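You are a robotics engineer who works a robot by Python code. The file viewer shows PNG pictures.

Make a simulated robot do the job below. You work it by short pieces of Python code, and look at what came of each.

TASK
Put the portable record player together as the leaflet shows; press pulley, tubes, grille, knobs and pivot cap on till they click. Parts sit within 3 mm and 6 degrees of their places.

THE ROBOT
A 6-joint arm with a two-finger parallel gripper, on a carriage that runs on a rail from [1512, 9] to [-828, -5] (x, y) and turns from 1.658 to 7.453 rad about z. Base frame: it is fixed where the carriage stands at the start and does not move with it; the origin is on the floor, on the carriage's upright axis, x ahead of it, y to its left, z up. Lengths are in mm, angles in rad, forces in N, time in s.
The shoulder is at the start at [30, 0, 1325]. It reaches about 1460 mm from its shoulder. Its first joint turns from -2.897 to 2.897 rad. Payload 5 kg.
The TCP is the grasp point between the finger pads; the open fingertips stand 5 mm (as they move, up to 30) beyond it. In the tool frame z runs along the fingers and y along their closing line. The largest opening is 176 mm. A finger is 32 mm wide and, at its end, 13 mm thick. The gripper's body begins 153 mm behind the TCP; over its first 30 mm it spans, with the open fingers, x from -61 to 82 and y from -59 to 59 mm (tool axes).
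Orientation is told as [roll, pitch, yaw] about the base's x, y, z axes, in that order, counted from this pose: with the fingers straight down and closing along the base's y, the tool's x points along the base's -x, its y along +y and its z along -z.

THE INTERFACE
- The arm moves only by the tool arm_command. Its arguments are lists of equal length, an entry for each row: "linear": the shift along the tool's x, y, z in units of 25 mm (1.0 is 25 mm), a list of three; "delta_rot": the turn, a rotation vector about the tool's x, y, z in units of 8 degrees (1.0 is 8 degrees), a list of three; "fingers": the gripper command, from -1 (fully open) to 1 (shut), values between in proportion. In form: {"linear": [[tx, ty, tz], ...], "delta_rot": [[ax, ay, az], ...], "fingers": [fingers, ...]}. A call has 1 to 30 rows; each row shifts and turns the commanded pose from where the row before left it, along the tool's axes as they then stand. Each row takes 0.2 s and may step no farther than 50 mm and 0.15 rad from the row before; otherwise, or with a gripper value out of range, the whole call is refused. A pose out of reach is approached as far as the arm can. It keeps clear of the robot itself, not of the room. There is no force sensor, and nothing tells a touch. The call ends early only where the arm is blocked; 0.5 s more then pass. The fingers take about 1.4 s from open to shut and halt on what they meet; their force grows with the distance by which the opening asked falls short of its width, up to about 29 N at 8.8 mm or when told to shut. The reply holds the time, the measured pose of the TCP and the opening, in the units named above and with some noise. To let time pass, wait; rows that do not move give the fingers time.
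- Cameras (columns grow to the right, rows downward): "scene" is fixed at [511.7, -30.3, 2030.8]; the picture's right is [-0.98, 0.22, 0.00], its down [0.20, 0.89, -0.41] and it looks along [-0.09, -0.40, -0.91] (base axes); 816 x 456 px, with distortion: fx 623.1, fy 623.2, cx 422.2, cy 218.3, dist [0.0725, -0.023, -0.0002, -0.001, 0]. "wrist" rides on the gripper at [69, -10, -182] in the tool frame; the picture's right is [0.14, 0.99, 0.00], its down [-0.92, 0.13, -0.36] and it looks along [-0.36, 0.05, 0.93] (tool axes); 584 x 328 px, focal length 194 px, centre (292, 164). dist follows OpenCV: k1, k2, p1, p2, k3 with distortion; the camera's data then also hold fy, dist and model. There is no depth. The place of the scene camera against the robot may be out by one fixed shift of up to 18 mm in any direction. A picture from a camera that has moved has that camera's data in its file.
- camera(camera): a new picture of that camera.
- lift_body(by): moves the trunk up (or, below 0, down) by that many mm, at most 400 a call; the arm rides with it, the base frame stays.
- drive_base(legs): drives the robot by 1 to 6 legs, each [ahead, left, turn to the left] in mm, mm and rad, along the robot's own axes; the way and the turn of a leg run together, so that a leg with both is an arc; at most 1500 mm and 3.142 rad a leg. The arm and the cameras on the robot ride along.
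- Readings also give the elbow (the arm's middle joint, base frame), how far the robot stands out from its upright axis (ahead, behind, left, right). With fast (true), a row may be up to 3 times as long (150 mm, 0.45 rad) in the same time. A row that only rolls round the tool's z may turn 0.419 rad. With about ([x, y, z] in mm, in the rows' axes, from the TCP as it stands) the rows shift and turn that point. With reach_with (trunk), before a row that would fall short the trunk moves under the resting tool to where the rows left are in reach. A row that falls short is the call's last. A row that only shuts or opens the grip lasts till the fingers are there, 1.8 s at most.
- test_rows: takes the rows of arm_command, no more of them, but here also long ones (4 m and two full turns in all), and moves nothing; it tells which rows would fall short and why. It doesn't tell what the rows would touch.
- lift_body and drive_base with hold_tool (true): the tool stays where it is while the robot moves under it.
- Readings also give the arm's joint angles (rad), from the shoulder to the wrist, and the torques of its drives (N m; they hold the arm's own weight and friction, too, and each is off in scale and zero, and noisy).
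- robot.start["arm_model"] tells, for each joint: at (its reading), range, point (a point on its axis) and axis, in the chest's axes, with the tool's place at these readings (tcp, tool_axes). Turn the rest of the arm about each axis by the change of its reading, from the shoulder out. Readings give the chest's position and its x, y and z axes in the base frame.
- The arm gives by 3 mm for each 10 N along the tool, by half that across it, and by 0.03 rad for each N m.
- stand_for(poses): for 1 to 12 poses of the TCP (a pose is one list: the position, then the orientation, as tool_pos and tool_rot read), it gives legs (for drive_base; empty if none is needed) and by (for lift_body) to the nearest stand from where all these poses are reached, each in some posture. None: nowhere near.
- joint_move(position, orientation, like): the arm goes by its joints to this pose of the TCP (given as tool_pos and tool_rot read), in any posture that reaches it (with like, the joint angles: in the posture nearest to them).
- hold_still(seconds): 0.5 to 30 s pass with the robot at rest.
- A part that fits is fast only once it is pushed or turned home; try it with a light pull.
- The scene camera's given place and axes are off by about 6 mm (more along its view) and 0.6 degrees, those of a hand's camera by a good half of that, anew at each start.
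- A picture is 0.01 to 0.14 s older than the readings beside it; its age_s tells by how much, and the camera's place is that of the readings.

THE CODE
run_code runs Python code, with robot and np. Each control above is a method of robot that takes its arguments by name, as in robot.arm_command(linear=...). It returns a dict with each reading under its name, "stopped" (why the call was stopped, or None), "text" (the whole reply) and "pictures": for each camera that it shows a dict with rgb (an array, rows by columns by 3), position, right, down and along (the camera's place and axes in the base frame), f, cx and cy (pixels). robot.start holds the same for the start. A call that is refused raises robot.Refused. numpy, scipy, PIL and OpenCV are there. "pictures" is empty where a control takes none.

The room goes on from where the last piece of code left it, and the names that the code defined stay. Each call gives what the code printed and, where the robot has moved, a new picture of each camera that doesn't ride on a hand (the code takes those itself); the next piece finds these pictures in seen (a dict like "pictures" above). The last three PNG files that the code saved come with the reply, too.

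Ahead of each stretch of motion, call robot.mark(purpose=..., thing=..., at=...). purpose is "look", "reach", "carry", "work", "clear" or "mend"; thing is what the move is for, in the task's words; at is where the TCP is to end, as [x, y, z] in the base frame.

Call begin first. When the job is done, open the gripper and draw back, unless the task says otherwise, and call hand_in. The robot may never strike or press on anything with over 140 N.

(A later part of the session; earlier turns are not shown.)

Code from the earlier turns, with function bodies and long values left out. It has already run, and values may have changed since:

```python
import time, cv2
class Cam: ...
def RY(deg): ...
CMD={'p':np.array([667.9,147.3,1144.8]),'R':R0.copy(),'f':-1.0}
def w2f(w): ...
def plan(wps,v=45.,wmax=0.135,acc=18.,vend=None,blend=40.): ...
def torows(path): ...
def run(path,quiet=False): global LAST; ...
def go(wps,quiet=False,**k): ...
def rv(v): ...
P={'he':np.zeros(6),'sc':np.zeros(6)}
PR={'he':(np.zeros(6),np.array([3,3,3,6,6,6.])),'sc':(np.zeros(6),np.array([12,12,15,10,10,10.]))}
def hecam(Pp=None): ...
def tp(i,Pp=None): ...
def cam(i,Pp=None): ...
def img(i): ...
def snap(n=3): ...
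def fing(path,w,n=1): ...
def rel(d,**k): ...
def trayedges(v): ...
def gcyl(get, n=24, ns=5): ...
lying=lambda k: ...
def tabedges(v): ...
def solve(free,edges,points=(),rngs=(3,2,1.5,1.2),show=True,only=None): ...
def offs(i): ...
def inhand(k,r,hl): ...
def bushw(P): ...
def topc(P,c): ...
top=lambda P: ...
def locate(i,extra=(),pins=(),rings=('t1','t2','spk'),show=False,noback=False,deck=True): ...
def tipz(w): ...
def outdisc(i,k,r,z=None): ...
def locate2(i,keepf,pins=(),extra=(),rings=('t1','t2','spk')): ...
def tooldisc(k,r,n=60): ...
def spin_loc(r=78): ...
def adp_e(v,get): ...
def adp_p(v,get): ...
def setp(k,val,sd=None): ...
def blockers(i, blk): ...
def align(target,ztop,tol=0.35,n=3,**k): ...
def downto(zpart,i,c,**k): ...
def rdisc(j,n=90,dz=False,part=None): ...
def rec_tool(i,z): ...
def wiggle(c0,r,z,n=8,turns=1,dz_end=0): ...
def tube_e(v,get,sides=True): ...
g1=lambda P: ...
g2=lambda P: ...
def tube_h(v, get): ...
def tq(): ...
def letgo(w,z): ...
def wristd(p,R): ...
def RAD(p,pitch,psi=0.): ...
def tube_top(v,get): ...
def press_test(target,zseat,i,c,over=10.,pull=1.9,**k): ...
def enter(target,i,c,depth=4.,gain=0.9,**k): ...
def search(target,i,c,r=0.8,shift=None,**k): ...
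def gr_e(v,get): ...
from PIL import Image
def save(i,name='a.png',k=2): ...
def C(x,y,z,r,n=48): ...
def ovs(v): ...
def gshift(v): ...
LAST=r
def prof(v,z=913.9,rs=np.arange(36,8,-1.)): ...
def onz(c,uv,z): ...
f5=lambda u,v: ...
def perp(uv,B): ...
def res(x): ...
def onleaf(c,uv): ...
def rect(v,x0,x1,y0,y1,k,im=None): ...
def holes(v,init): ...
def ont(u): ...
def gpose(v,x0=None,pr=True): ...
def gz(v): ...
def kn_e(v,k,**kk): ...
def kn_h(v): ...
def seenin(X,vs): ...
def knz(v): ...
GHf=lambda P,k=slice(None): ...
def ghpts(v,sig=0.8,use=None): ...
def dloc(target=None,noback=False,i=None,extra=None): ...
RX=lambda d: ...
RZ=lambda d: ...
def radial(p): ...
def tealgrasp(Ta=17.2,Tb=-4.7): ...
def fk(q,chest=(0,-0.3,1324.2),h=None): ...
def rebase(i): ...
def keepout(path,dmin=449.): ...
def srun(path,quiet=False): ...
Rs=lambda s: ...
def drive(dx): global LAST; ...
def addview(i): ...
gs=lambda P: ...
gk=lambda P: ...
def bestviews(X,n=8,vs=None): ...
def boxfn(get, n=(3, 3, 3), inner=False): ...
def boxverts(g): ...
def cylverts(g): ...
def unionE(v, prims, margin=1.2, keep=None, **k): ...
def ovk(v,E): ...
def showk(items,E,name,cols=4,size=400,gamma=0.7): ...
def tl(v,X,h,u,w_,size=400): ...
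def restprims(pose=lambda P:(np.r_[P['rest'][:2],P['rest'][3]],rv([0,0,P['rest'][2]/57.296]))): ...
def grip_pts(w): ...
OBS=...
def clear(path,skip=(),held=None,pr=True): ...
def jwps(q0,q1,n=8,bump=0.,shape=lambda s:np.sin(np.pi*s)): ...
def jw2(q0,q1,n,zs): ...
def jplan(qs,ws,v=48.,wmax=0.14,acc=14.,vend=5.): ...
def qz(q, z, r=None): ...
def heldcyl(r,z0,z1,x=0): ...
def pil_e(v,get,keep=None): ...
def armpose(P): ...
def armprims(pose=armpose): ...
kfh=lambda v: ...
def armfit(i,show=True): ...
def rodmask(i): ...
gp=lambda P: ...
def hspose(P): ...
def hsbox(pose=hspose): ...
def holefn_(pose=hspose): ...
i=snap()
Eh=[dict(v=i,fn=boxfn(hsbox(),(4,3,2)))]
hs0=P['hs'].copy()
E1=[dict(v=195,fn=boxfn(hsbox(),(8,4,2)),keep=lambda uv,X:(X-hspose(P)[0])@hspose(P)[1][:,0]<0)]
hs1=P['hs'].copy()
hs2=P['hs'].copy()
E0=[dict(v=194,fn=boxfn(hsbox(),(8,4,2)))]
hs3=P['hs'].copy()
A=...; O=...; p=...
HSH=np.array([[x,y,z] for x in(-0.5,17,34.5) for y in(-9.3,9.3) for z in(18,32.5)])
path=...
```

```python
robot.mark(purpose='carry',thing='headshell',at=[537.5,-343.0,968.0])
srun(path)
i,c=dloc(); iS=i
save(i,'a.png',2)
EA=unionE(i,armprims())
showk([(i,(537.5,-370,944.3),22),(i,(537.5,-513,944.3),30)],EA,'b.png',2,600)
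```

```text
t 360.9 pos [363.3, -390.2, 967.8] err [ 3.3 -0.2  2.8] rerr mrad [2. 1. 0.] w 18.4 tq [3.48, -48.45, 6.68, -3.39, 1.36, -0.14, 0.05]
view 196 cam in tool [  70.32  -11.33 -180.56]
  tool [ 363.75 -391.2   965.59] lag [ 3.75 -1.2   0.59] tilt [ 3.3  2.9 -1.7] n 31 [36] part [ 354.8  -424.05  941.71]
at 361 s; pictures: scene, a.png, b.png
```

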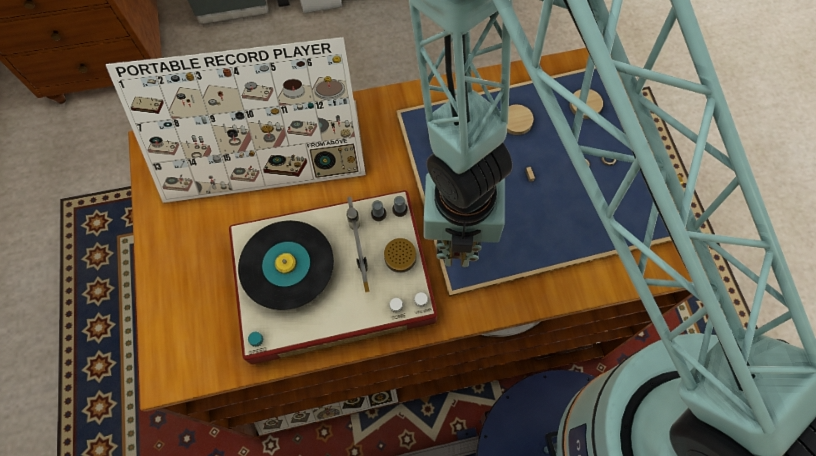

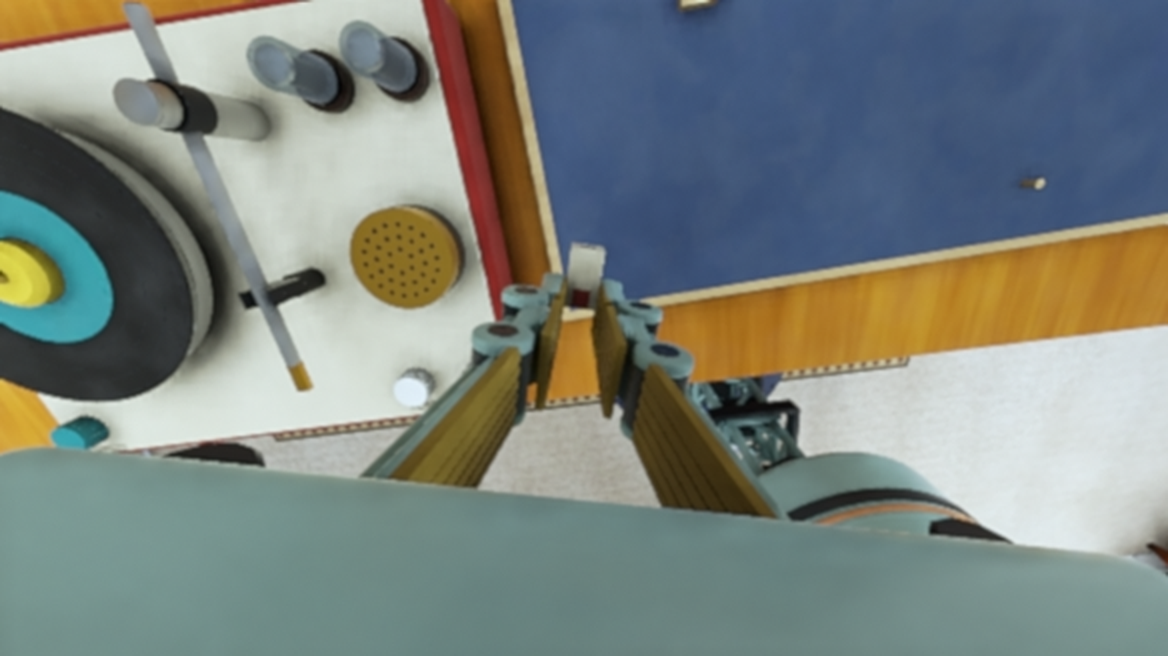

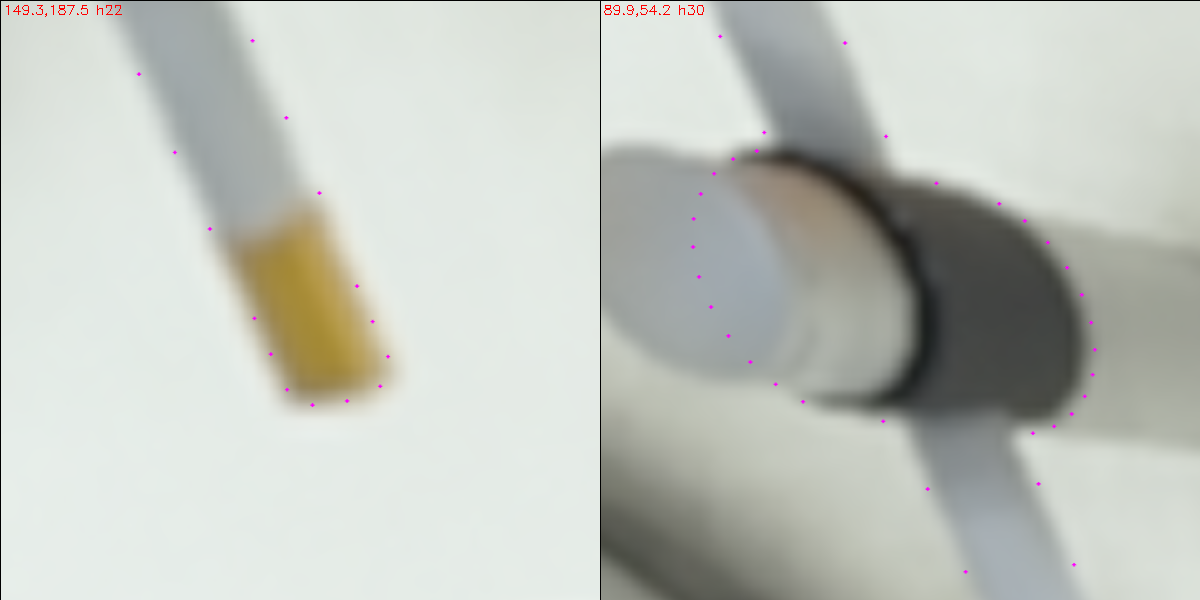

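```python
Rq=RY(90.1)
lag=np.array([2.8,-0.5,0.5])
pre=np.array([537.4,-360.7+10+34.1,944.3+23.8])
path=keepout(plan([((460,-318,972),RY(88)),(pre-lag,Rq)],v=40,blend=60),446)
clear(path,skip=('head',),held=HSH); print([np.round(p[0]) for p in path])
srun(path)
i,c=dloc(np.array([537.4,-350.7])); iF=i
save(i,'a.png',2)
EA=unionE(i,armprims())
showk([(i,(537.5,-360,944.3),25),(i,(537.5,-513,944.3),30)],EA,'b.png',2,600)
```

```text
rows 7 clear [('rod23', (9.7, 5)), ('rod22', (17.5, 5)), ('vol', (21.6, 2)), ('tone', (21.8, 4)), ('rod21', (25.4, 5)), ('grille', (28.7, 2))] wrist 446
[array([ 372., -383.,  966.]), array([ 398., -366.,  967.]), array([ 429., -343.,  970.]), array([ 460., -324.,  971.]), array([ 497., -317.,  970.]), array([ 524., -316.,  968.]), array([ 535., -316.,  968.])]
t 362.7 pos [537.5, -317.0, 969.7] err [ 2.9 -0.9  2.1] rerr mrad [ 1. -2. -6.] w 18.4 tq [2.05, -51.85, 7.79, -4.31, 1.63, 0.36, -0.49]
view 197 cam in tool [  69.68  -10.73 -180.85]
  tool [ 538.81 -316.71  969.22] lag [ 4.21 -0.61  1.62] tilt [ 1.1 -1.2 -4.6] n 37 [36] part [ 538.74 -350.78  945.38] ('off', array([ 1.34, -0.08]))
at 363 s; pictures: scene, a.png, b.png
```

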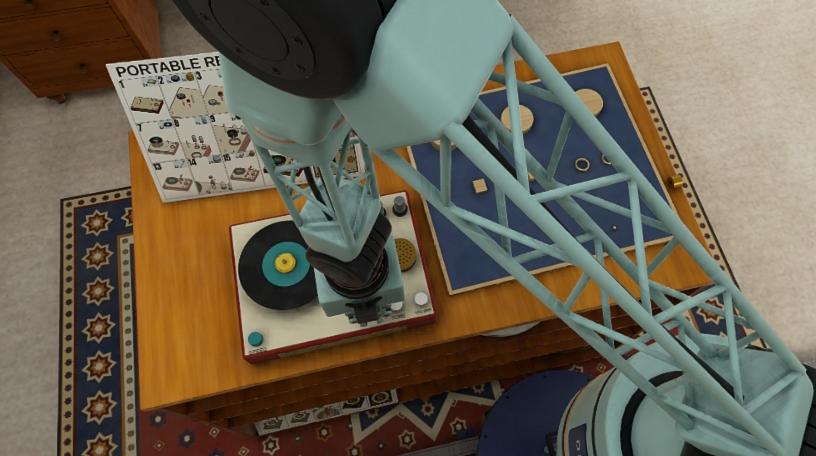

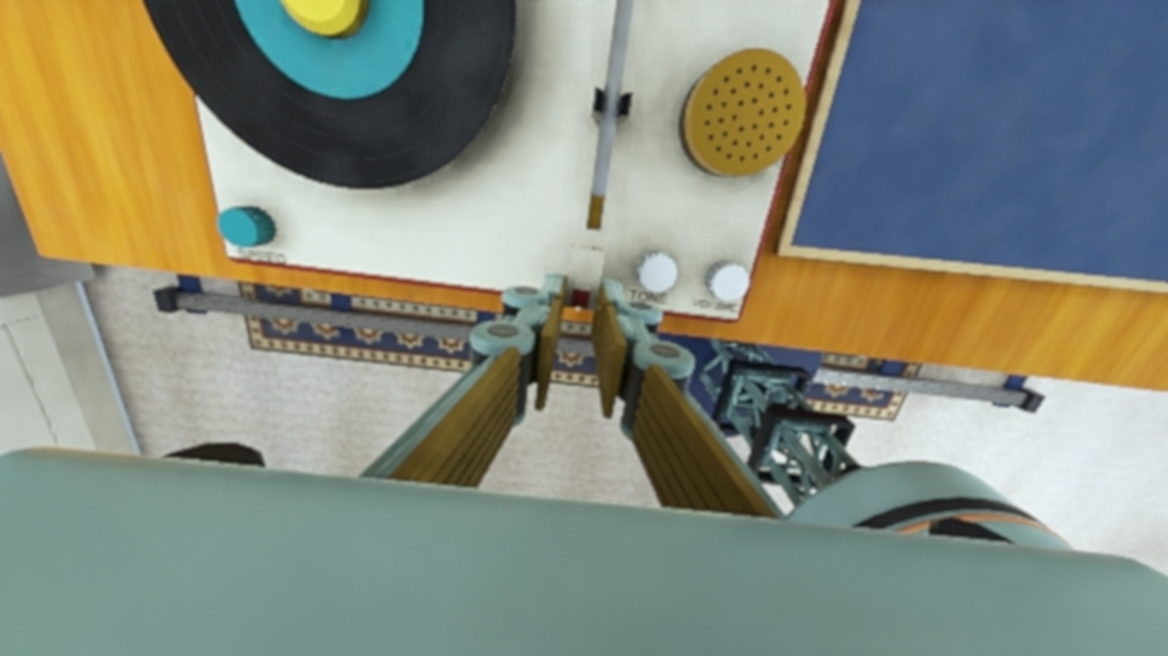

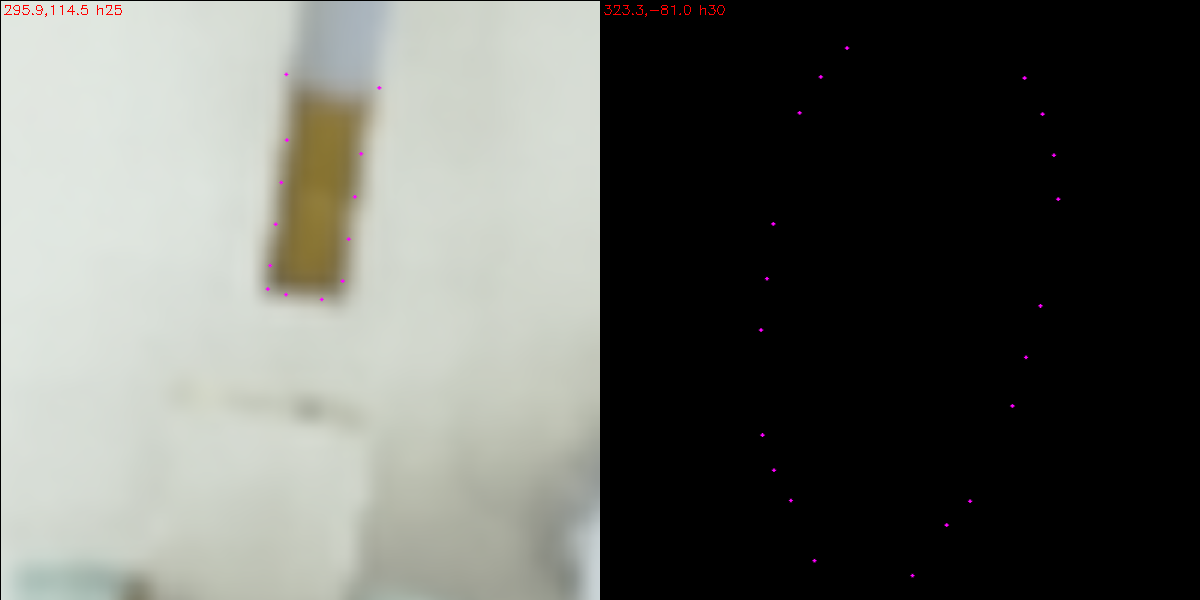

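```python
def midline(v,ys,ch):
    # centre of the rod across, in px, by integrating contrast against the deck
    c=cam(v); im=img(v).astype(np.float32); out=[]
    for y in ys:
        X=np.array([537.5,y,944.3]); u=c.proj(X); t=c.proj(X+[0,1,0])-u; t/=np.linalg.norm(t); n=np.array([-t[1],t[0]])
        s=np.arange(-9,9.01,.25); prof=0
        for a in np.arange(-1.5,1.51,.5):
            q=u+a*t+s[:,None]*n; prof=prof+cv2.remap(im,q[:,0:1].astype(np.float32),q[:,1:2].astype(np.float32),cv2.INTER_CUBIC)[:,0,:]/7
        p=prof[:,ch]; bgl,bgr=p[:6].mean(),p[-6:].mean(); m=np.argmin(p)
        # half-level crossings, each against the local inside value
        g=np.gradient(p); l=np.argmin(g[:36]); r=36+np.argmax(g[36:])
        def sub(k,sg):
            w=np.clip(sg*g[max(k-6,0):k+7]-0.3*sg*g[k],0,None); return (w*s[max(k-6,0):k+7]).sum()/w.sum()
        sl_,sr_=sub(l,-1),sub(r,1); dx=(c.proj(X+[1,0,0])-u)@n; dz=(c.proj(X+[0,0,1])-u)@n
        out.append(((sl_+sr_)/2,dx,dz,(sr_-sl_)/np.hypot(dx,dz)))
    return np.array(out)
for y,ch in ((-364,2),(-368,2),(-372,2),(-382,0),(-388,0),(-395,0),(-402,0),(-438,0),(-450,0),(-462,0)):
    a=midline(196,[y],ch)[0]; b=midline(197,[y],ch)[0]
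    s=np.linalg.solve(np.array([a[1:3],b[1:3]]),[a[0],b[0]]); print(y,'x,z',np.array([537.5,944.3])+s,'width side/top',a[3].round(2),b[3].round(2))
for y in (-490,-535,-545):
    a=midline(196,[y],0)[0]; print(y,'z if x=537.6',944.3+(a[0]-0.1*a[1])/a[2],a[3])
```

```text
-364 x,z [537.3  944.42] width side/top 7.54 7.29
-368 x,z [537.34 944.32] width side/top 7.64 6.98
-372 x,z [537.33 944.31] width side/top 7.51 7.17
-382 x,z [537.38 944.35] width side/top 7.35 7.41
-388 x,z [537.4  944.35] width side/top 7.46 7.33
-395 x,z [537.36 944.34] width side/top 7.48 7.56
-402 x,z [537.42 944.36] width side/top 7.4 7.6
-438 x,z [537.42 943.75] width side/top 6.89 7.79
-450 x,z [537.39 943.5 ] width side/top 6.37 7.63
code214:13: RuntimeWarning: invalid value encountered in scalar divide
  w=np.clip(sg*g[max(k-6,0):k+7]-0.3*sg*g[k],0,None); return (w*s[max(k-6,0):k+7]).sum()/w.sum()
-462 x,z [nan nan] width side/top nan 11.38
-490 z if x=537.6 944.3375495164372 7.922508587800562
-535 z if x=537.6 944.2941449941244 7.477828045022023
-545 z if x=537.6 942.6413930847503 9.866696838804728
at 363 s; pictures: none, as the robot has not moved
```

```python
robot.mark(purpose='work',thing='headshell',at=[537.3,-343.0,968.1])
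Rq2=rv([0,0,0.004])@CMD['R']
go([(CMD['p']+[-1.4,-7,-1.1],Rq2)],v=5,acc=4)
def hsl():
    i,c=dloc(np.array([537.33,-360.7])); print('   dz',round(c[2]-944.33,2)); return i,c
i,c=hsl()
showk([(i,(537.5,-360,944.3),25)],unionE(i,armprims()),'b.png',1,600)
```

```text
t 363.6 pos [535.3, -325.0, 967.9] err [ 2.1 -1.9  1.4] rerr mrad [ 3. -1.  2.] w 18.4 tq [3.04, -53.07, 5.03, -6.88, 0.68, 0.0, 0.47]
view 198 cam in tool [  67.83   -9.92 -183.29]
  tool [ 536.73 -323.7   968.52] lag [ 3.53 -0.6   2.02] tilt [2.4 1.1 0.3] n 33 [36] part [ 536.91 -357.75  944.64] ('off', array([-0.42,  2.95]))
   dz 0.31
at 364 s; pictures: scene, b.png
```

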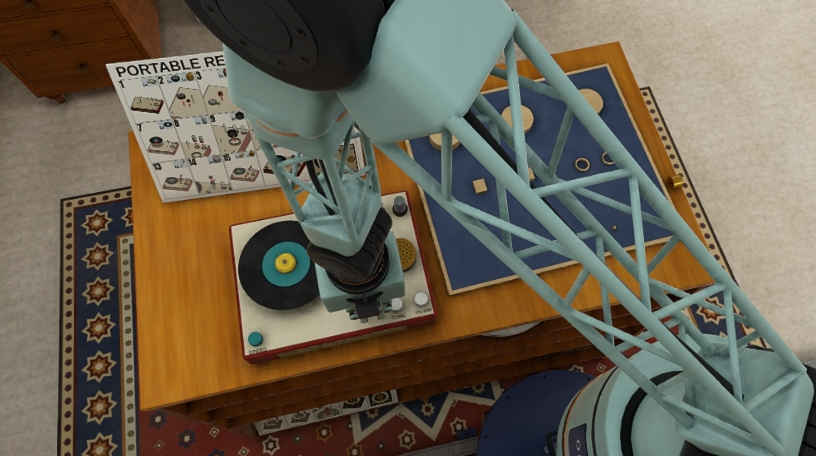

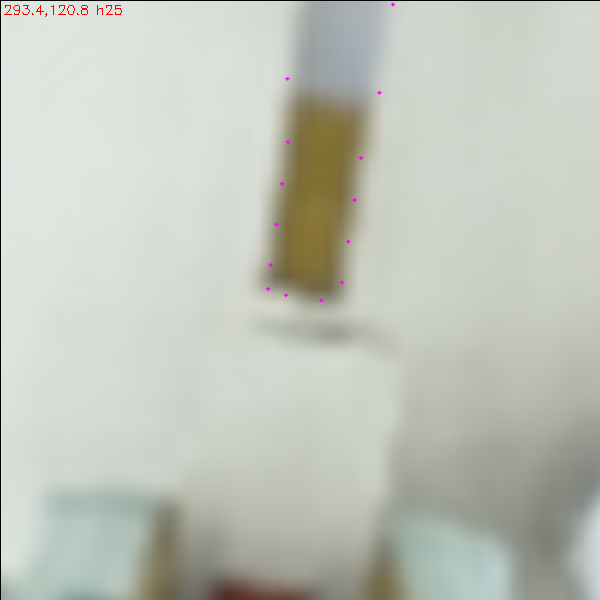

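```python
rel([0.4,-7,-0.1],v=3,acc=3)
i,c=hsl()
showk([(i-1,(537.5,-360,944.3),25),(i,(537.5,-360,944.3),25)],unionE(i,armprims()),'b.png',2,600)
```

```text
t 364.5 pos [536.8, -332.0, 969.0] err [ 3.2 -1.9  2.6] rerr mrad [ 3. -1.  4.] w 18.4 tq [2.58, -53.95, 6.2, -6.25, 0.6, -0.04, 0.64]
view 199 cam in tool [  68.35   -9.58 -181.8 ]
  tool [ 537.08 -330.66  968.89] lag [ 3.48 -0.56  2.49] tilt [1.  1.6 0.8] n 32 [36] part [ 537.26 -364.74  945.05] ('off', array([-0.07, -4.04]))
   dz 0.72
at 365 s; pictures: scene, b.png
```

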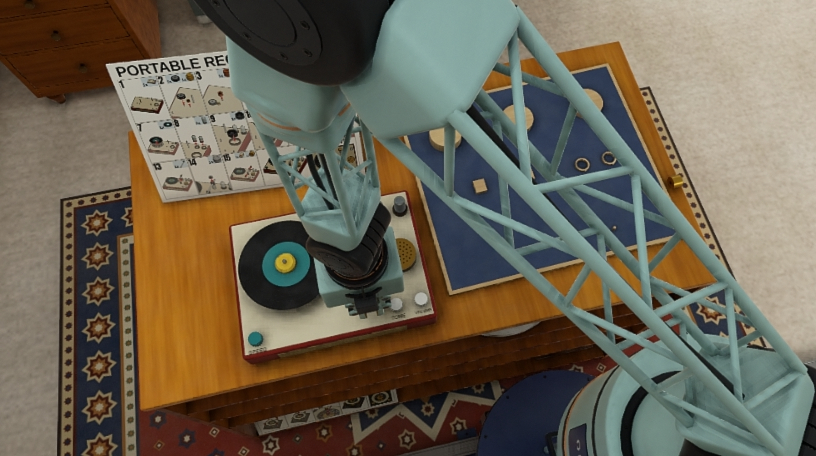

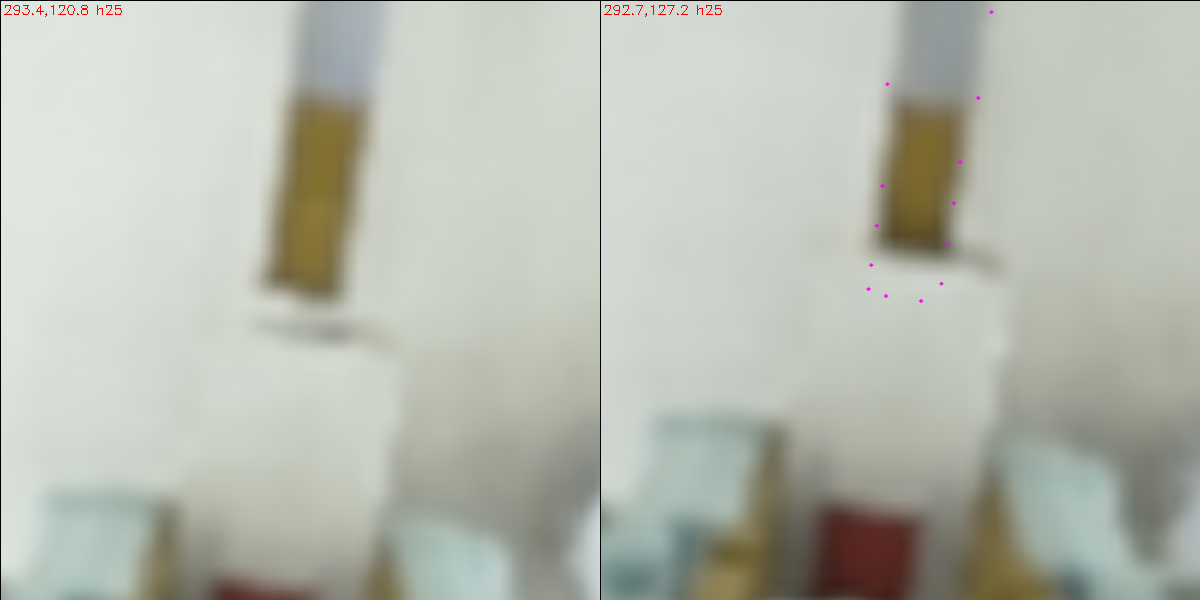

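```python
rel([0,-11,-0.5],v=4,acc=3)
i,c=hsl()
showk([(i-1,(537.5,-366,944.3),25),(i,(537.5,-366,944.3),25)],unionE(i,armprims()),'b.png',2,600)
```

```text
t 365.6 pos [536.5, -342.7, 968.3] err [ 2.9 -1.6  2.4] rerr mrad [ 1. -2.  4.] w 18.4 tq [3.81, -51.21, 6.14, -6.53, 0.45, -0.03, 0.69]
view 200 cam in tool [  69.92   -9.65 -182.65]
  tool [ 536.47 -342.96  968.86] lag [ 2.87 -1.86  2.96] tilt [-1.   0.7  0.7] n 32 [36] part [ 536.67 -377.08  945.1 ] ('off', array([ -0.66, -16.38]))
   dz 0.77
at 366 s; pictures: scene, b.png
```

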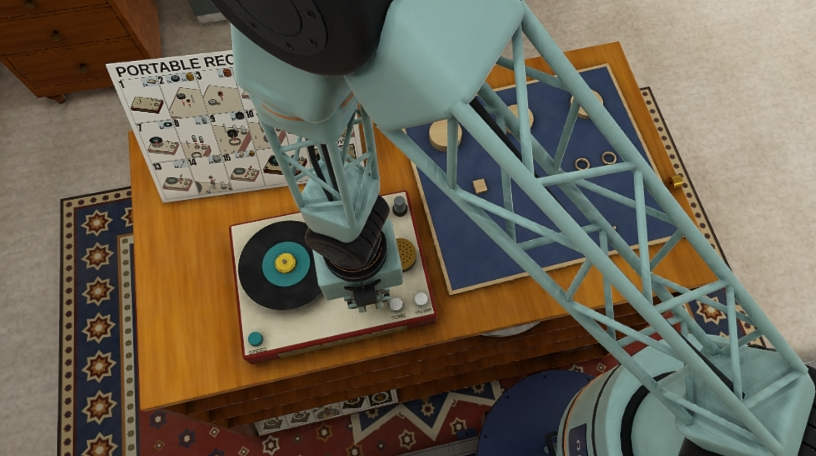

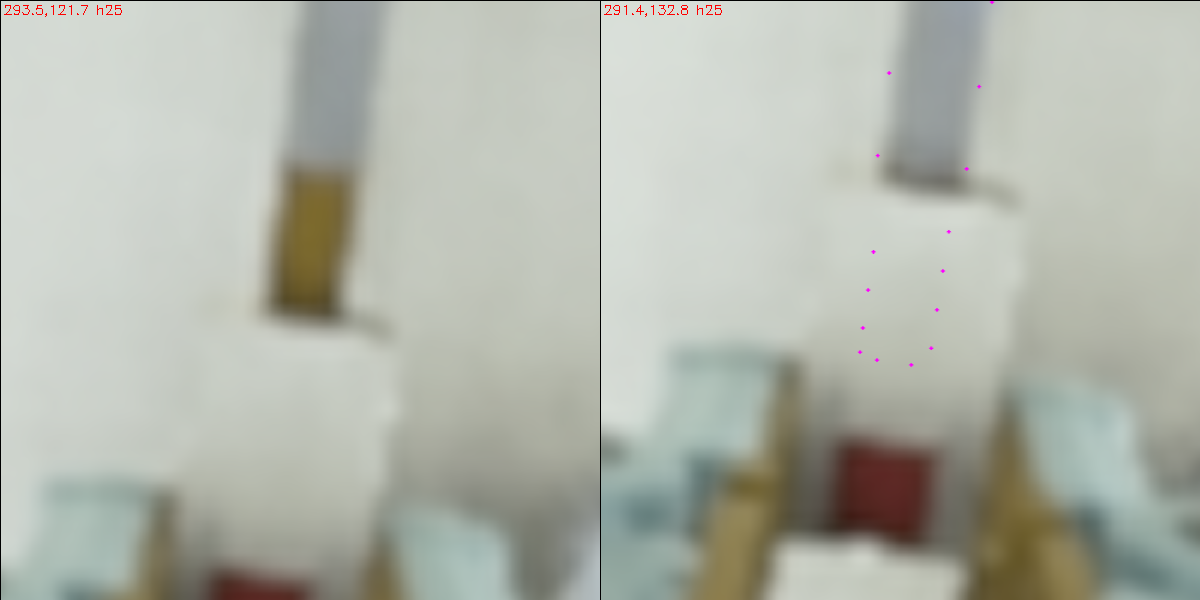

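```python
rel([0.2,-3,-0.3],v=2,acc=2)
i,c=hsl()
showk([(i-1,(537.5,-366,944.3),25),(i,(537.5,-366,944.3),25)],unionE(i,armprims()),'b.png',2,600)
```

```text
t 366.4 pos [536.9, -343.8, 968.1] err [3.1 0.3 2.5] rerr mrad [ 1. -1.  2.] w 18.4 tq [2.08, -50.83, 6.07, -7.38, 0.31, -0.22, 0.57]
view 201 cam in tool [  70.61  -11.   -183.36]
  tool [ 537.52 -344.34  968.91] lag [ 3.72 -0.24  3.31] tilt [-0.7  2.1 -0.3] n 33 [36] part [ 537.66 -378.46  945.13] ('off', array([  0.33, -17.76]))
   dz 0.8
at 366 s; pictures: scene, b.png
```

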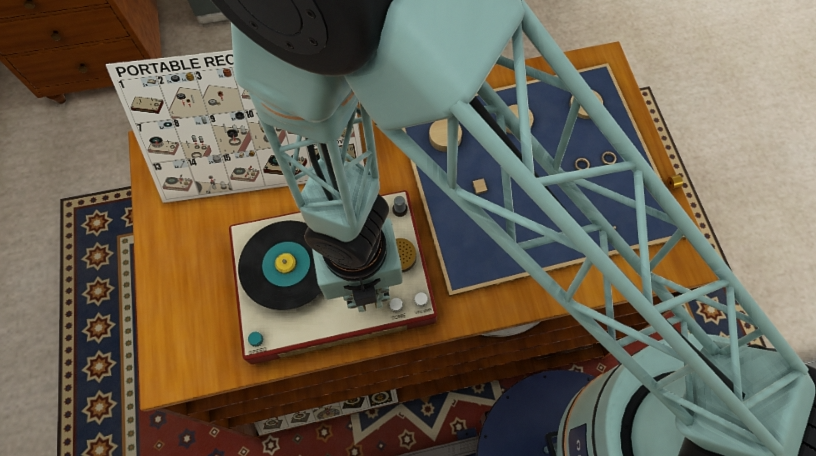

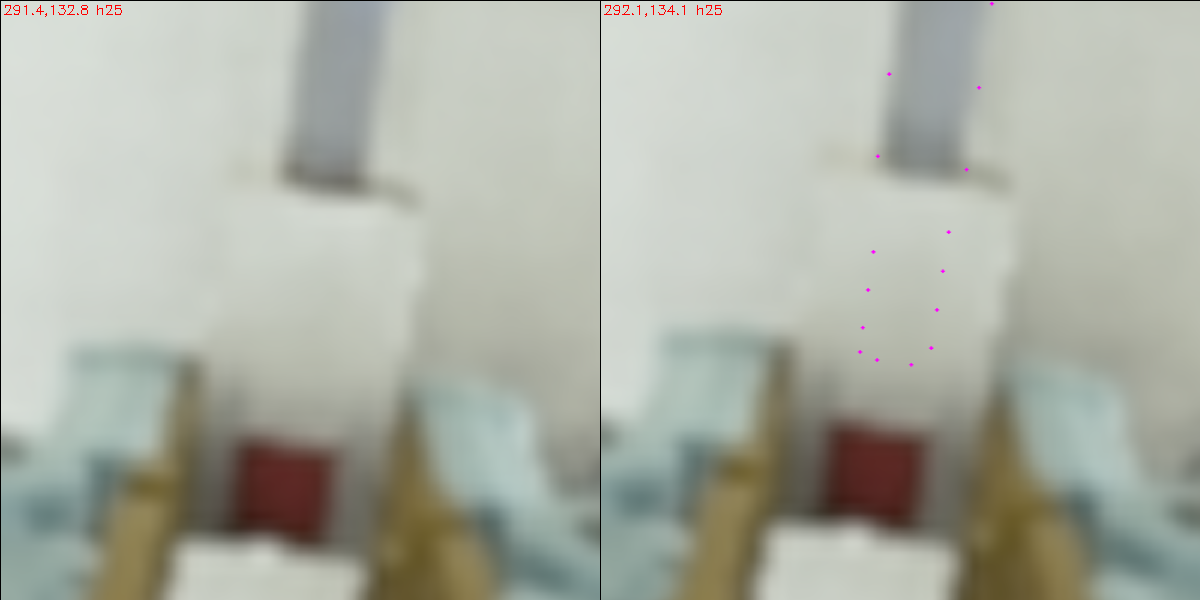

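```python
rel([0,-1.6,0.6],v=2,acc=2)
i,c=hsl()
showk([(i-1,(537.5,-366,944.3),25),(i,(537.5,-366,944.3),25)],unionE(i,armprims()),'b.png',2,600)
```

```text
t 366.9 pos [536.5, -344.0, 968.3] err [2.7 1.7 2.1] rerr mrad [-1. -1.  3.] w 18.4 tq [7.13, -50.79, 6.86, -9.63, 0.53, -0.29, 0.85]
view 202 cam in tool [  70.79  -10.93 -183.22]
  tool [ 537.03 -344.5   968.92] lag [3.23 1.2  2.72] tilt [-1.6  1.3  1.4] n 33 [36] part [ 537.24 -378.63  945.17] ('off', array([ -0.09, -17.93]))
   dz 0.84
at 367 s; pictures: scene, b.png
```

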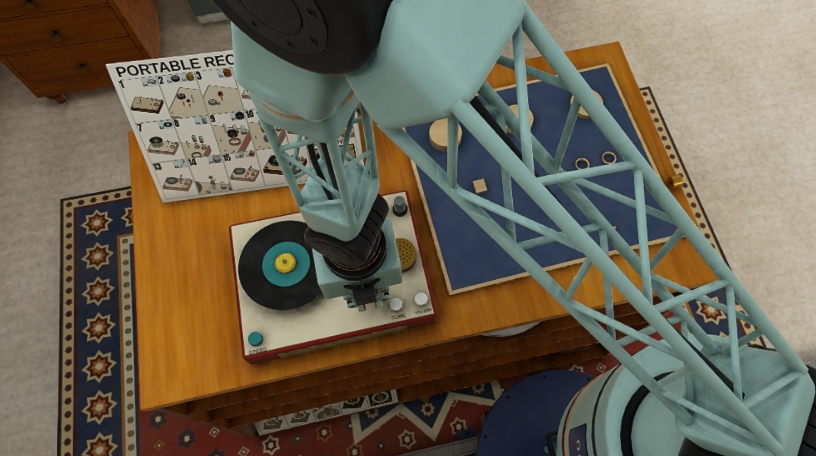

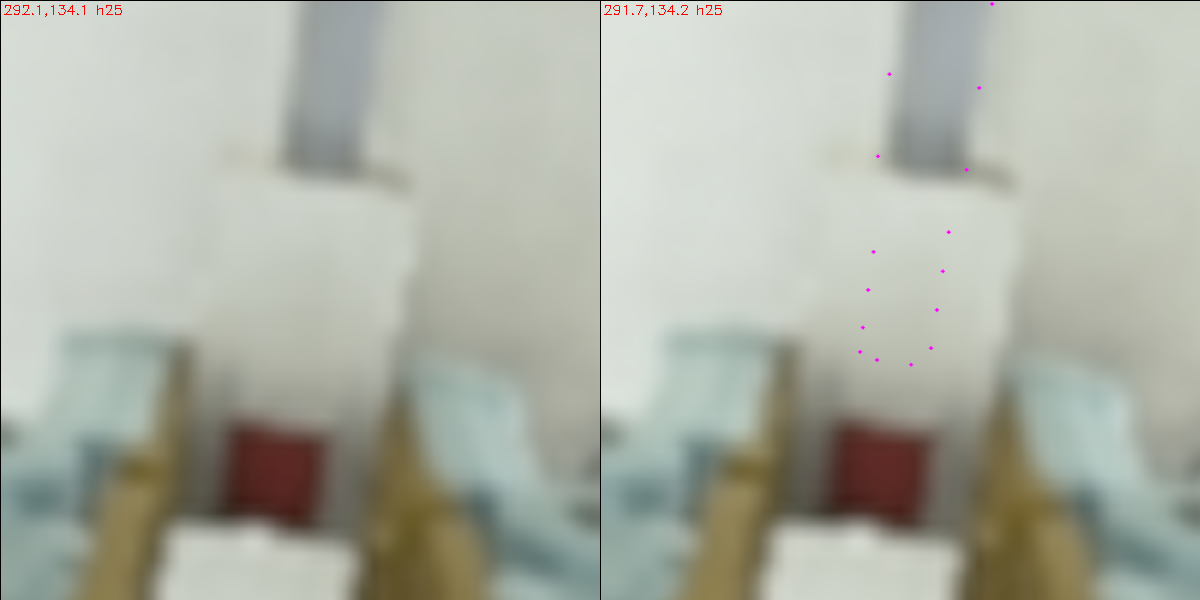

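```python
robot.mark(purpose='clear',thing='headshell',at=[537.0,-345.0,1010.0])
a=CMD['p']+[0,1.2,0]
run([(a,CMD['R'],w2f(12)),(a,CMD['R'],w2f(34)),(a,CMD['R'],w2f(34))],quiet=True); print(LAST['width'])
OBS['head']=(537.3,-361.5,18,950.5)
go([(a+[0,0,42],None,40)],v=25,acc=12)
i,c=dloc()
P['hs']=np.array([537.3,-378.5+17.2,90.1,944.33-8.52]); 
Eh=[dict(v=i,fn=boxfn(hsbox(),(8,4,2)))]
showk([(i,(537.5,-364,944.3),25),(i,(537.5,-400,944.3),70)],Eh+unionE(i,armprims()),'b.png',2,600,gamma=1.6)
```

```text
34.5
t 369.0 pos [536.1, -343.8, 1010.6] err [2.3 0.7 2.4] rerr mrad [ 2. -3.  3.] w 39.0 tq [4.11, -49.27, 7.45, -8.26, 0.54, 0.17, 0.49]
view 203 cam in tool [  69.03  -10.1  -180.81]
  tool [ 536.28 -344.4  1009.65] lag [2.48 0.1  1.45] tilt [ 2.3 -1.6  1.3] n 35 [36] part [ 536.56 -378.45  985.77]
at 369 s; pictures: scene, b.png
```

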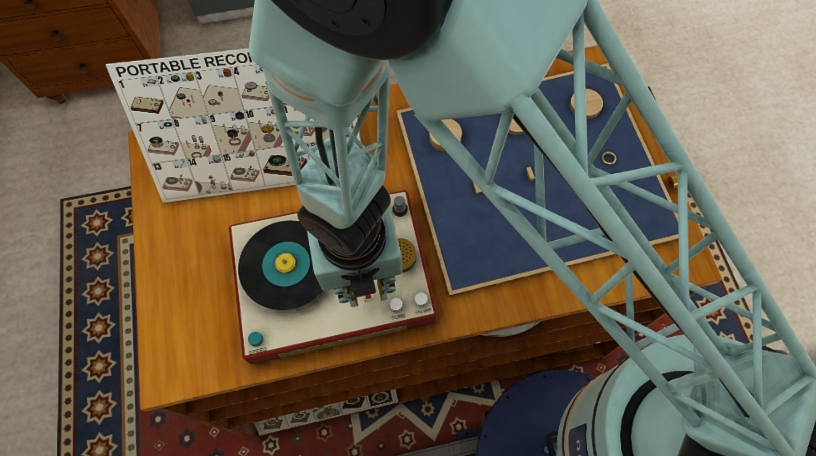

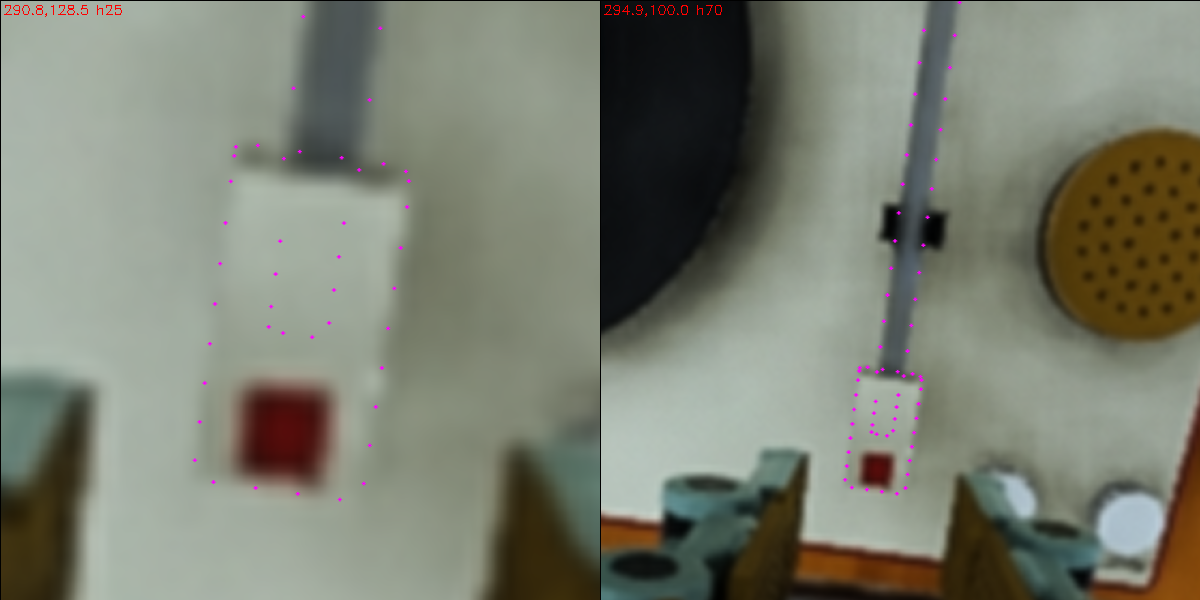

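```python
robot.mark(purpose='reach',thing='counterweight',at=[-135.0,-490.0,874.0])
path=keepout(plan([((380,-395,1020),RY(72)),((150,-465,1010),RY(38)),((-90,-490,965),RY(4),42),((-133,-490,915),RY(0),42)],v=46,blend=80),448)
clear(path); srun(path)
i=snap(); E=locate(i,extra=trayedges(i)+tabedges(i),rings=(),deck=False); iC=i
save(i,'a.png',2)
Ec=[dict(v=i,fn=gcyl(lying('cw'),24,5))]
showk([(i,(-134.5,-490,850.7),28)],Ec,'b.png',1,700)
```

```text
rows 18 clear [('cw', (22.6, 17)), ('head', (28.7, 0)), ('rod23', (30.7, 0)), ('rod22', (30.9, 0)), ('rod21', (32.6, 0)), ('rod20', (36.0, 0))] wrist 448
t 373.3 pos [-129.5, -489.4, 915.0] err [3.5 0.6 0. ] rerr mrad [ 6. -2.  3.] w 41.3 tq [2.28, -59.41, 6.59, -6.51, 0.62, 0.31, 0.43]
view 204 cam in tool [  69.57   -9.79 -182.9 ]
tool [-130.45 -490.42  915.05] -cmd [ 2.55 -0.42  0.05] tilt mrad [ 6.4 -2.   3.4] n 46
at 373 s; pictures: scene, a.png, b.png
```

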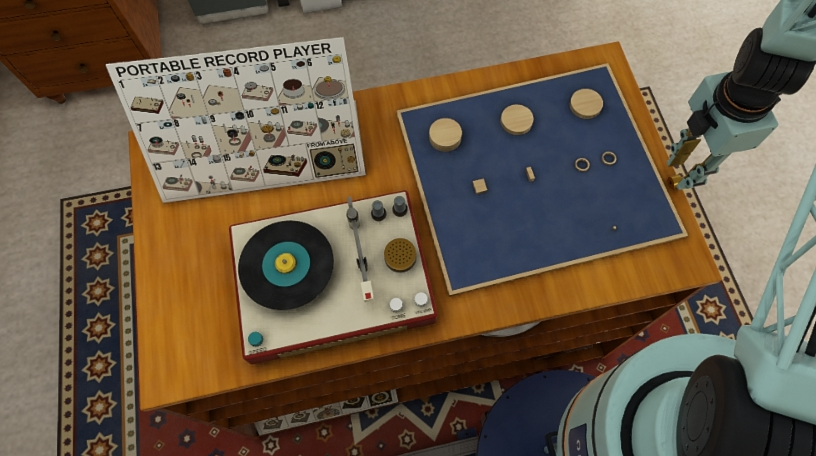

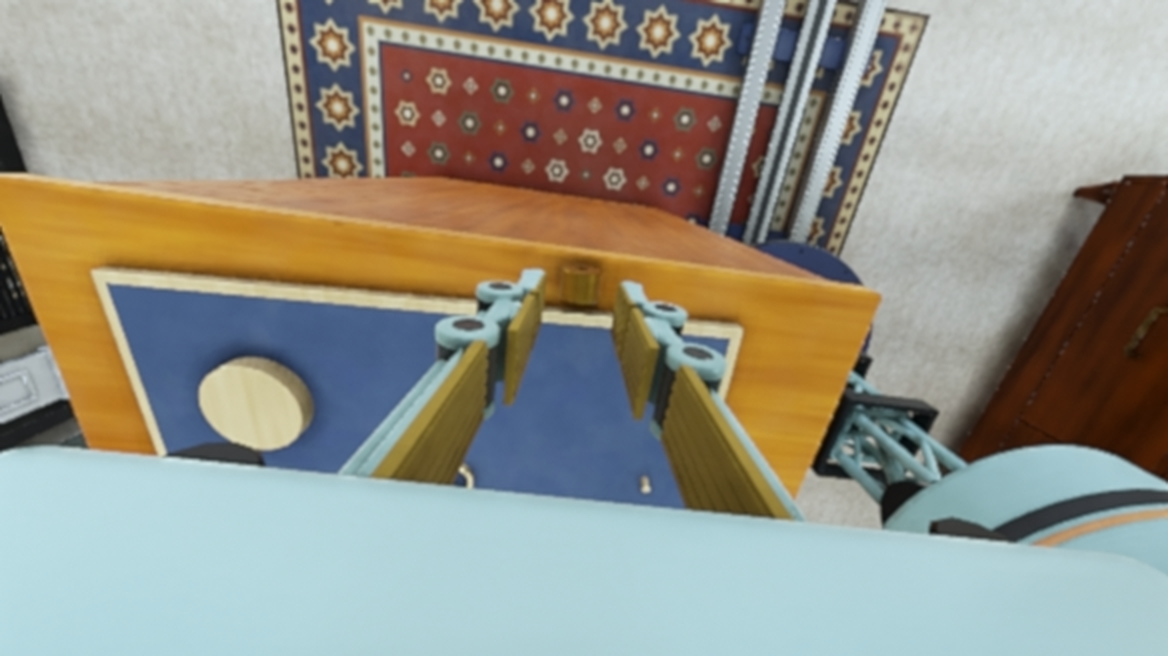

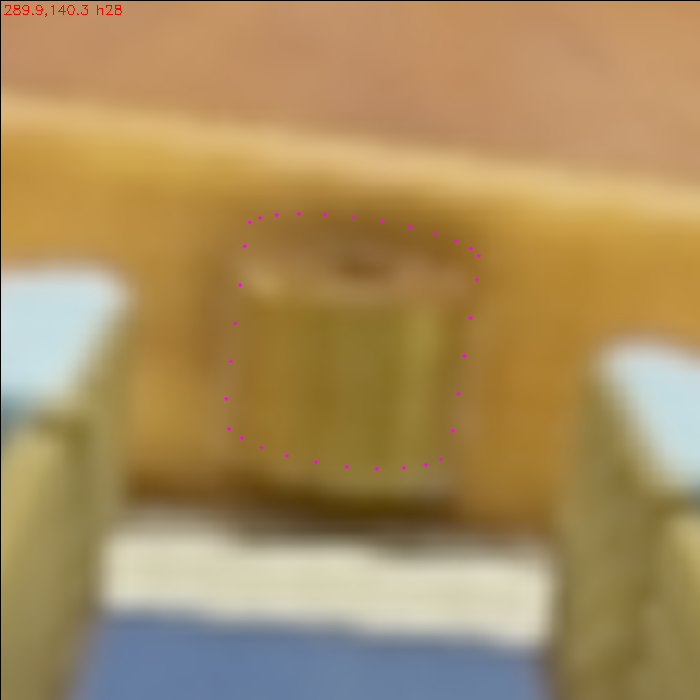

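```python
c=cam(iC); im=img(iC).astype(np.float32)
xs=np.arange(-160,-104,.25); ys=np.arange(-515,-465,.25)
def rectz(v,z,xs=xs,ys=ys):
    c=cam(v); im=img(v).astype(np.float32); X,Y=np.meshgrid(xs,ys,indexing='ij'); u=c.proj(np.c_[X.ravel(),Y.ravel(),np.full(X.size,z)]).reshape(X.shape+(2,)).astype(np.float32)
    return cv2.remap(im,u[...,0],u[...,1],cv2.INTER_CUBIC)
def showr(L,name,xs=xs,ys=ys,k=3):
    out=[]
    for a in L:
        a=a.copy(); lo,hi=np.percentile(a,1,axis=(0,1)),np.percentile(a,92,axis=(0,1)); a=np.clip((a-lo)/(hi-lo),0,1)*255; a=cv2.resize(a,None,fx=k,fy=k,interpolation=cv2.INTER_CUBIC).clip(0,255).astype(np.uint8).copy()
        for n,x in enumerate(xs):
            if x%5==0: cv2.line(a,(0,n*k),(10,n*k),(255,0,255),1); cv2.putText(a,'%d'%x,(12,n*k+4),0,.4,(255,0,255),1)
        for n,y in enumerate(ys):
            if y%5==0: cv2.line(a,(n*k,0),(n*k,10),(255,0,255),1); cv2.putText(a,'%d'%abs(y),(n*k-12,22),0,.35,(255,0,255),1)
        out.append(a)
    Image.fromarray(np.hstack(out)).save(name)
showr([rectz(iC,850.6),rectz(iC,862.6)],'a.png')
print(bestviews(np.array([-133,-490,850.6])))
```

```text
[(1.05, 155, [-0.34, -0.09, -0.94]), (0.97, 154, [-0.32, -0.09, -0.94]), (0.96, 85, [-0.7, -0.32, -0.64]), (0.94, 186, [-0.1, -0.08, -0.99]), (0.86, 185, [-0.09, -0.09, -0.99]), (0.84, 175, [0.16, 0.38, -0.91]), (0.83, 170, [0.18, -0.29, -0.94]), (0.76, 174, [0.15, 0.34, -0.93])]
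at 373 s; pictures: a.png
```

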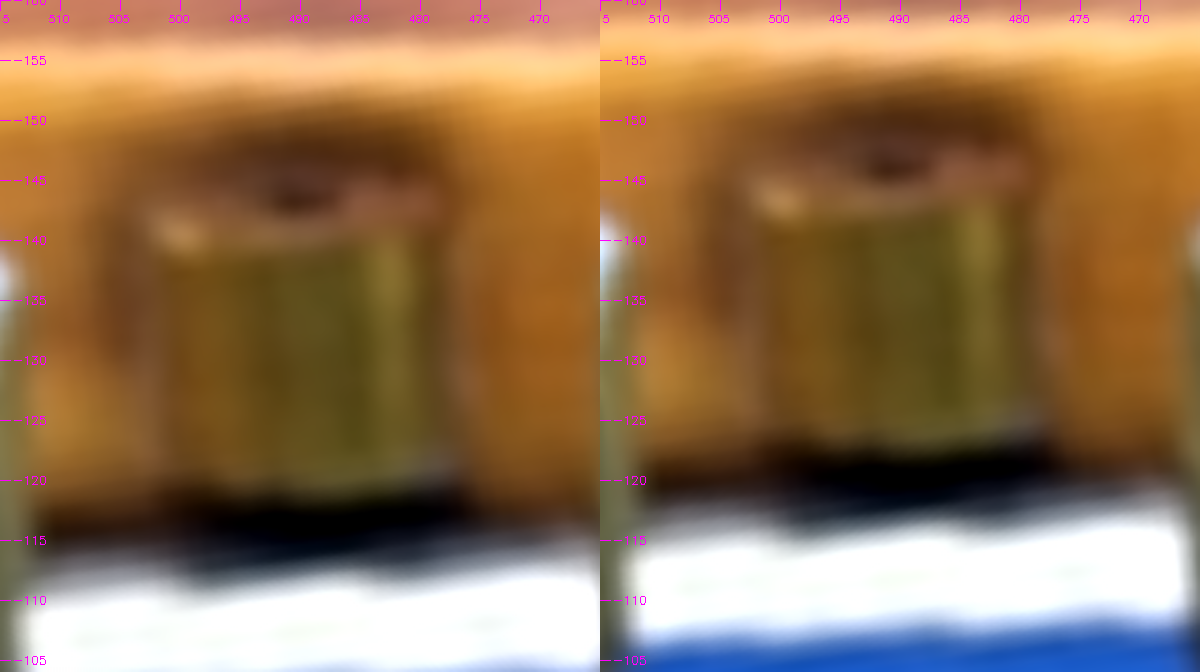

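```python
P['cw']=np.array([-132.2,-490.0,850.6,2.5,12.0,10.1])
for w in (24,30,34):
    print(w); clear([(np.array([537.6,-513.2-22,966.6]),RY(-90),w2f(w))],skip=[k for k in OBS if k.startswith('rod')])
robot.mark(purpose='reach',thing='counterweight',at=[-132.4,-490.0,873.3])
lag=np.array([2.3,-0.3,0.4]); tg=np.array([-132.5,-490,873.3])
path=plan([(tg-lag+[0,0,22],RY(2.3),40),(tg-lag,RY(2.3),40)],v=12,acc=5,blend=8); print([np.round(p[0],1) for p in path])
srun(path)
i=snap(); E=locate(i,extra=trayedges(i)+tabedges(i),rings=(),deck=False); iC2=i
showr([rectz(i,850.6),rectz(i,862.6)],'a.png')
```

```text
24
rows 1 clear [('hub', (2.3, 0)), ('pil', (2.8, 0)), ('cap', (4.3, 0)), ('t1', (9.0, 0)), ('deck', (36.4, 0)), ('t2', (44.2, 0))] wrist 664
30
rows 1 clear [('hub', (5.1, 0)), ('pil', (5.5, 0)), ('cap', (7.1, 0)), ('t1', (8.6, 0)), ('deck', (36.4, 0)), ('t2', (41.3, 0))] wrist 664
34
rows 1 clear [('t1', (6.7, 0)), ('hub', (6.9, 0)), ('pil', (7.4, 0)), ('cap', (8.9, 0)), ('deck', (36.4, 0)), ('t2', (39.4, 0))] wrist 664
[array([-133.3, -489.9,  911.5]), array([-134. , -489.8,  903.6]), array([-134.7, -489.7,  893.1]), array([-134.8, -489.7,  882.6]), array([-134.8, -489.7,  875.5]), array([-134.8, -489.7,  872.9])]
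t 374.9 pos [-131.7, -490.3, 874.1] err [ 3.1 -0.6  1.2] rerr mrad [ 5. -6. -1.] w 39.6 tq [3.92, -61.07, 6.54, -3.79, 0.54, 0.08, 0.73]
view 205 cam in tool [  68.3   -10.19 -181.87]
tool [-132.44 -490.71  873.79] -cmd [ 2.36 -1.01  0.89] tilt mrad [ 6.4 -4.7 -2.2] n 38
at 375 s; pictures: scene, a.png
```

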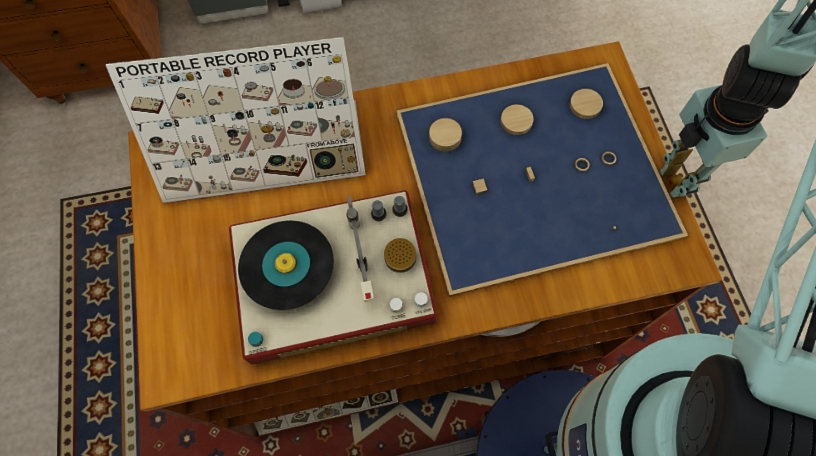

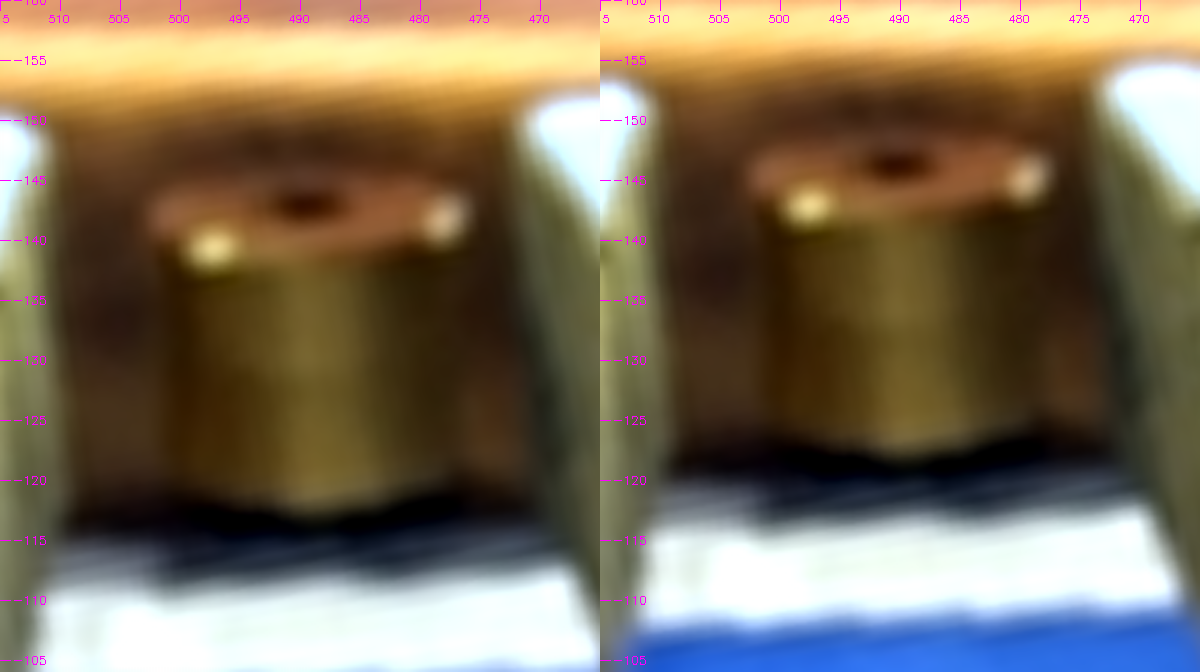

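```python
run(fing([(CMD['p']+[0,0.8,0],CMD['R'],CMD['f'])],0,2)[1:])
i=snap(); E=locate(i,extra=trayedges(i)+tabedges(i),rings=(),deck=False); iC3=i
showr([rectz(i,850.6),rectz(i,862.6)],'a.png')
```

```text
t 375.8 pos [-131.4, -488.6, 874.2] err [3.4 0.3 1.3] rerr mrad [ 0.  0. -2.] w 25.5 tq [3.11, -59.75, 6.69, -5.54, 0.44, -0.04, 0.56]
view 206 cam in tool [  69.92   -9.65 -182.9 ]
tool [-131.91 -489.48  874.23] -cmd [ 2.89 -0.58  1.33] tilt mrad [-1.8 -1.6 -2.8] n 38
at 376 s; pictures: scene, a.png
```

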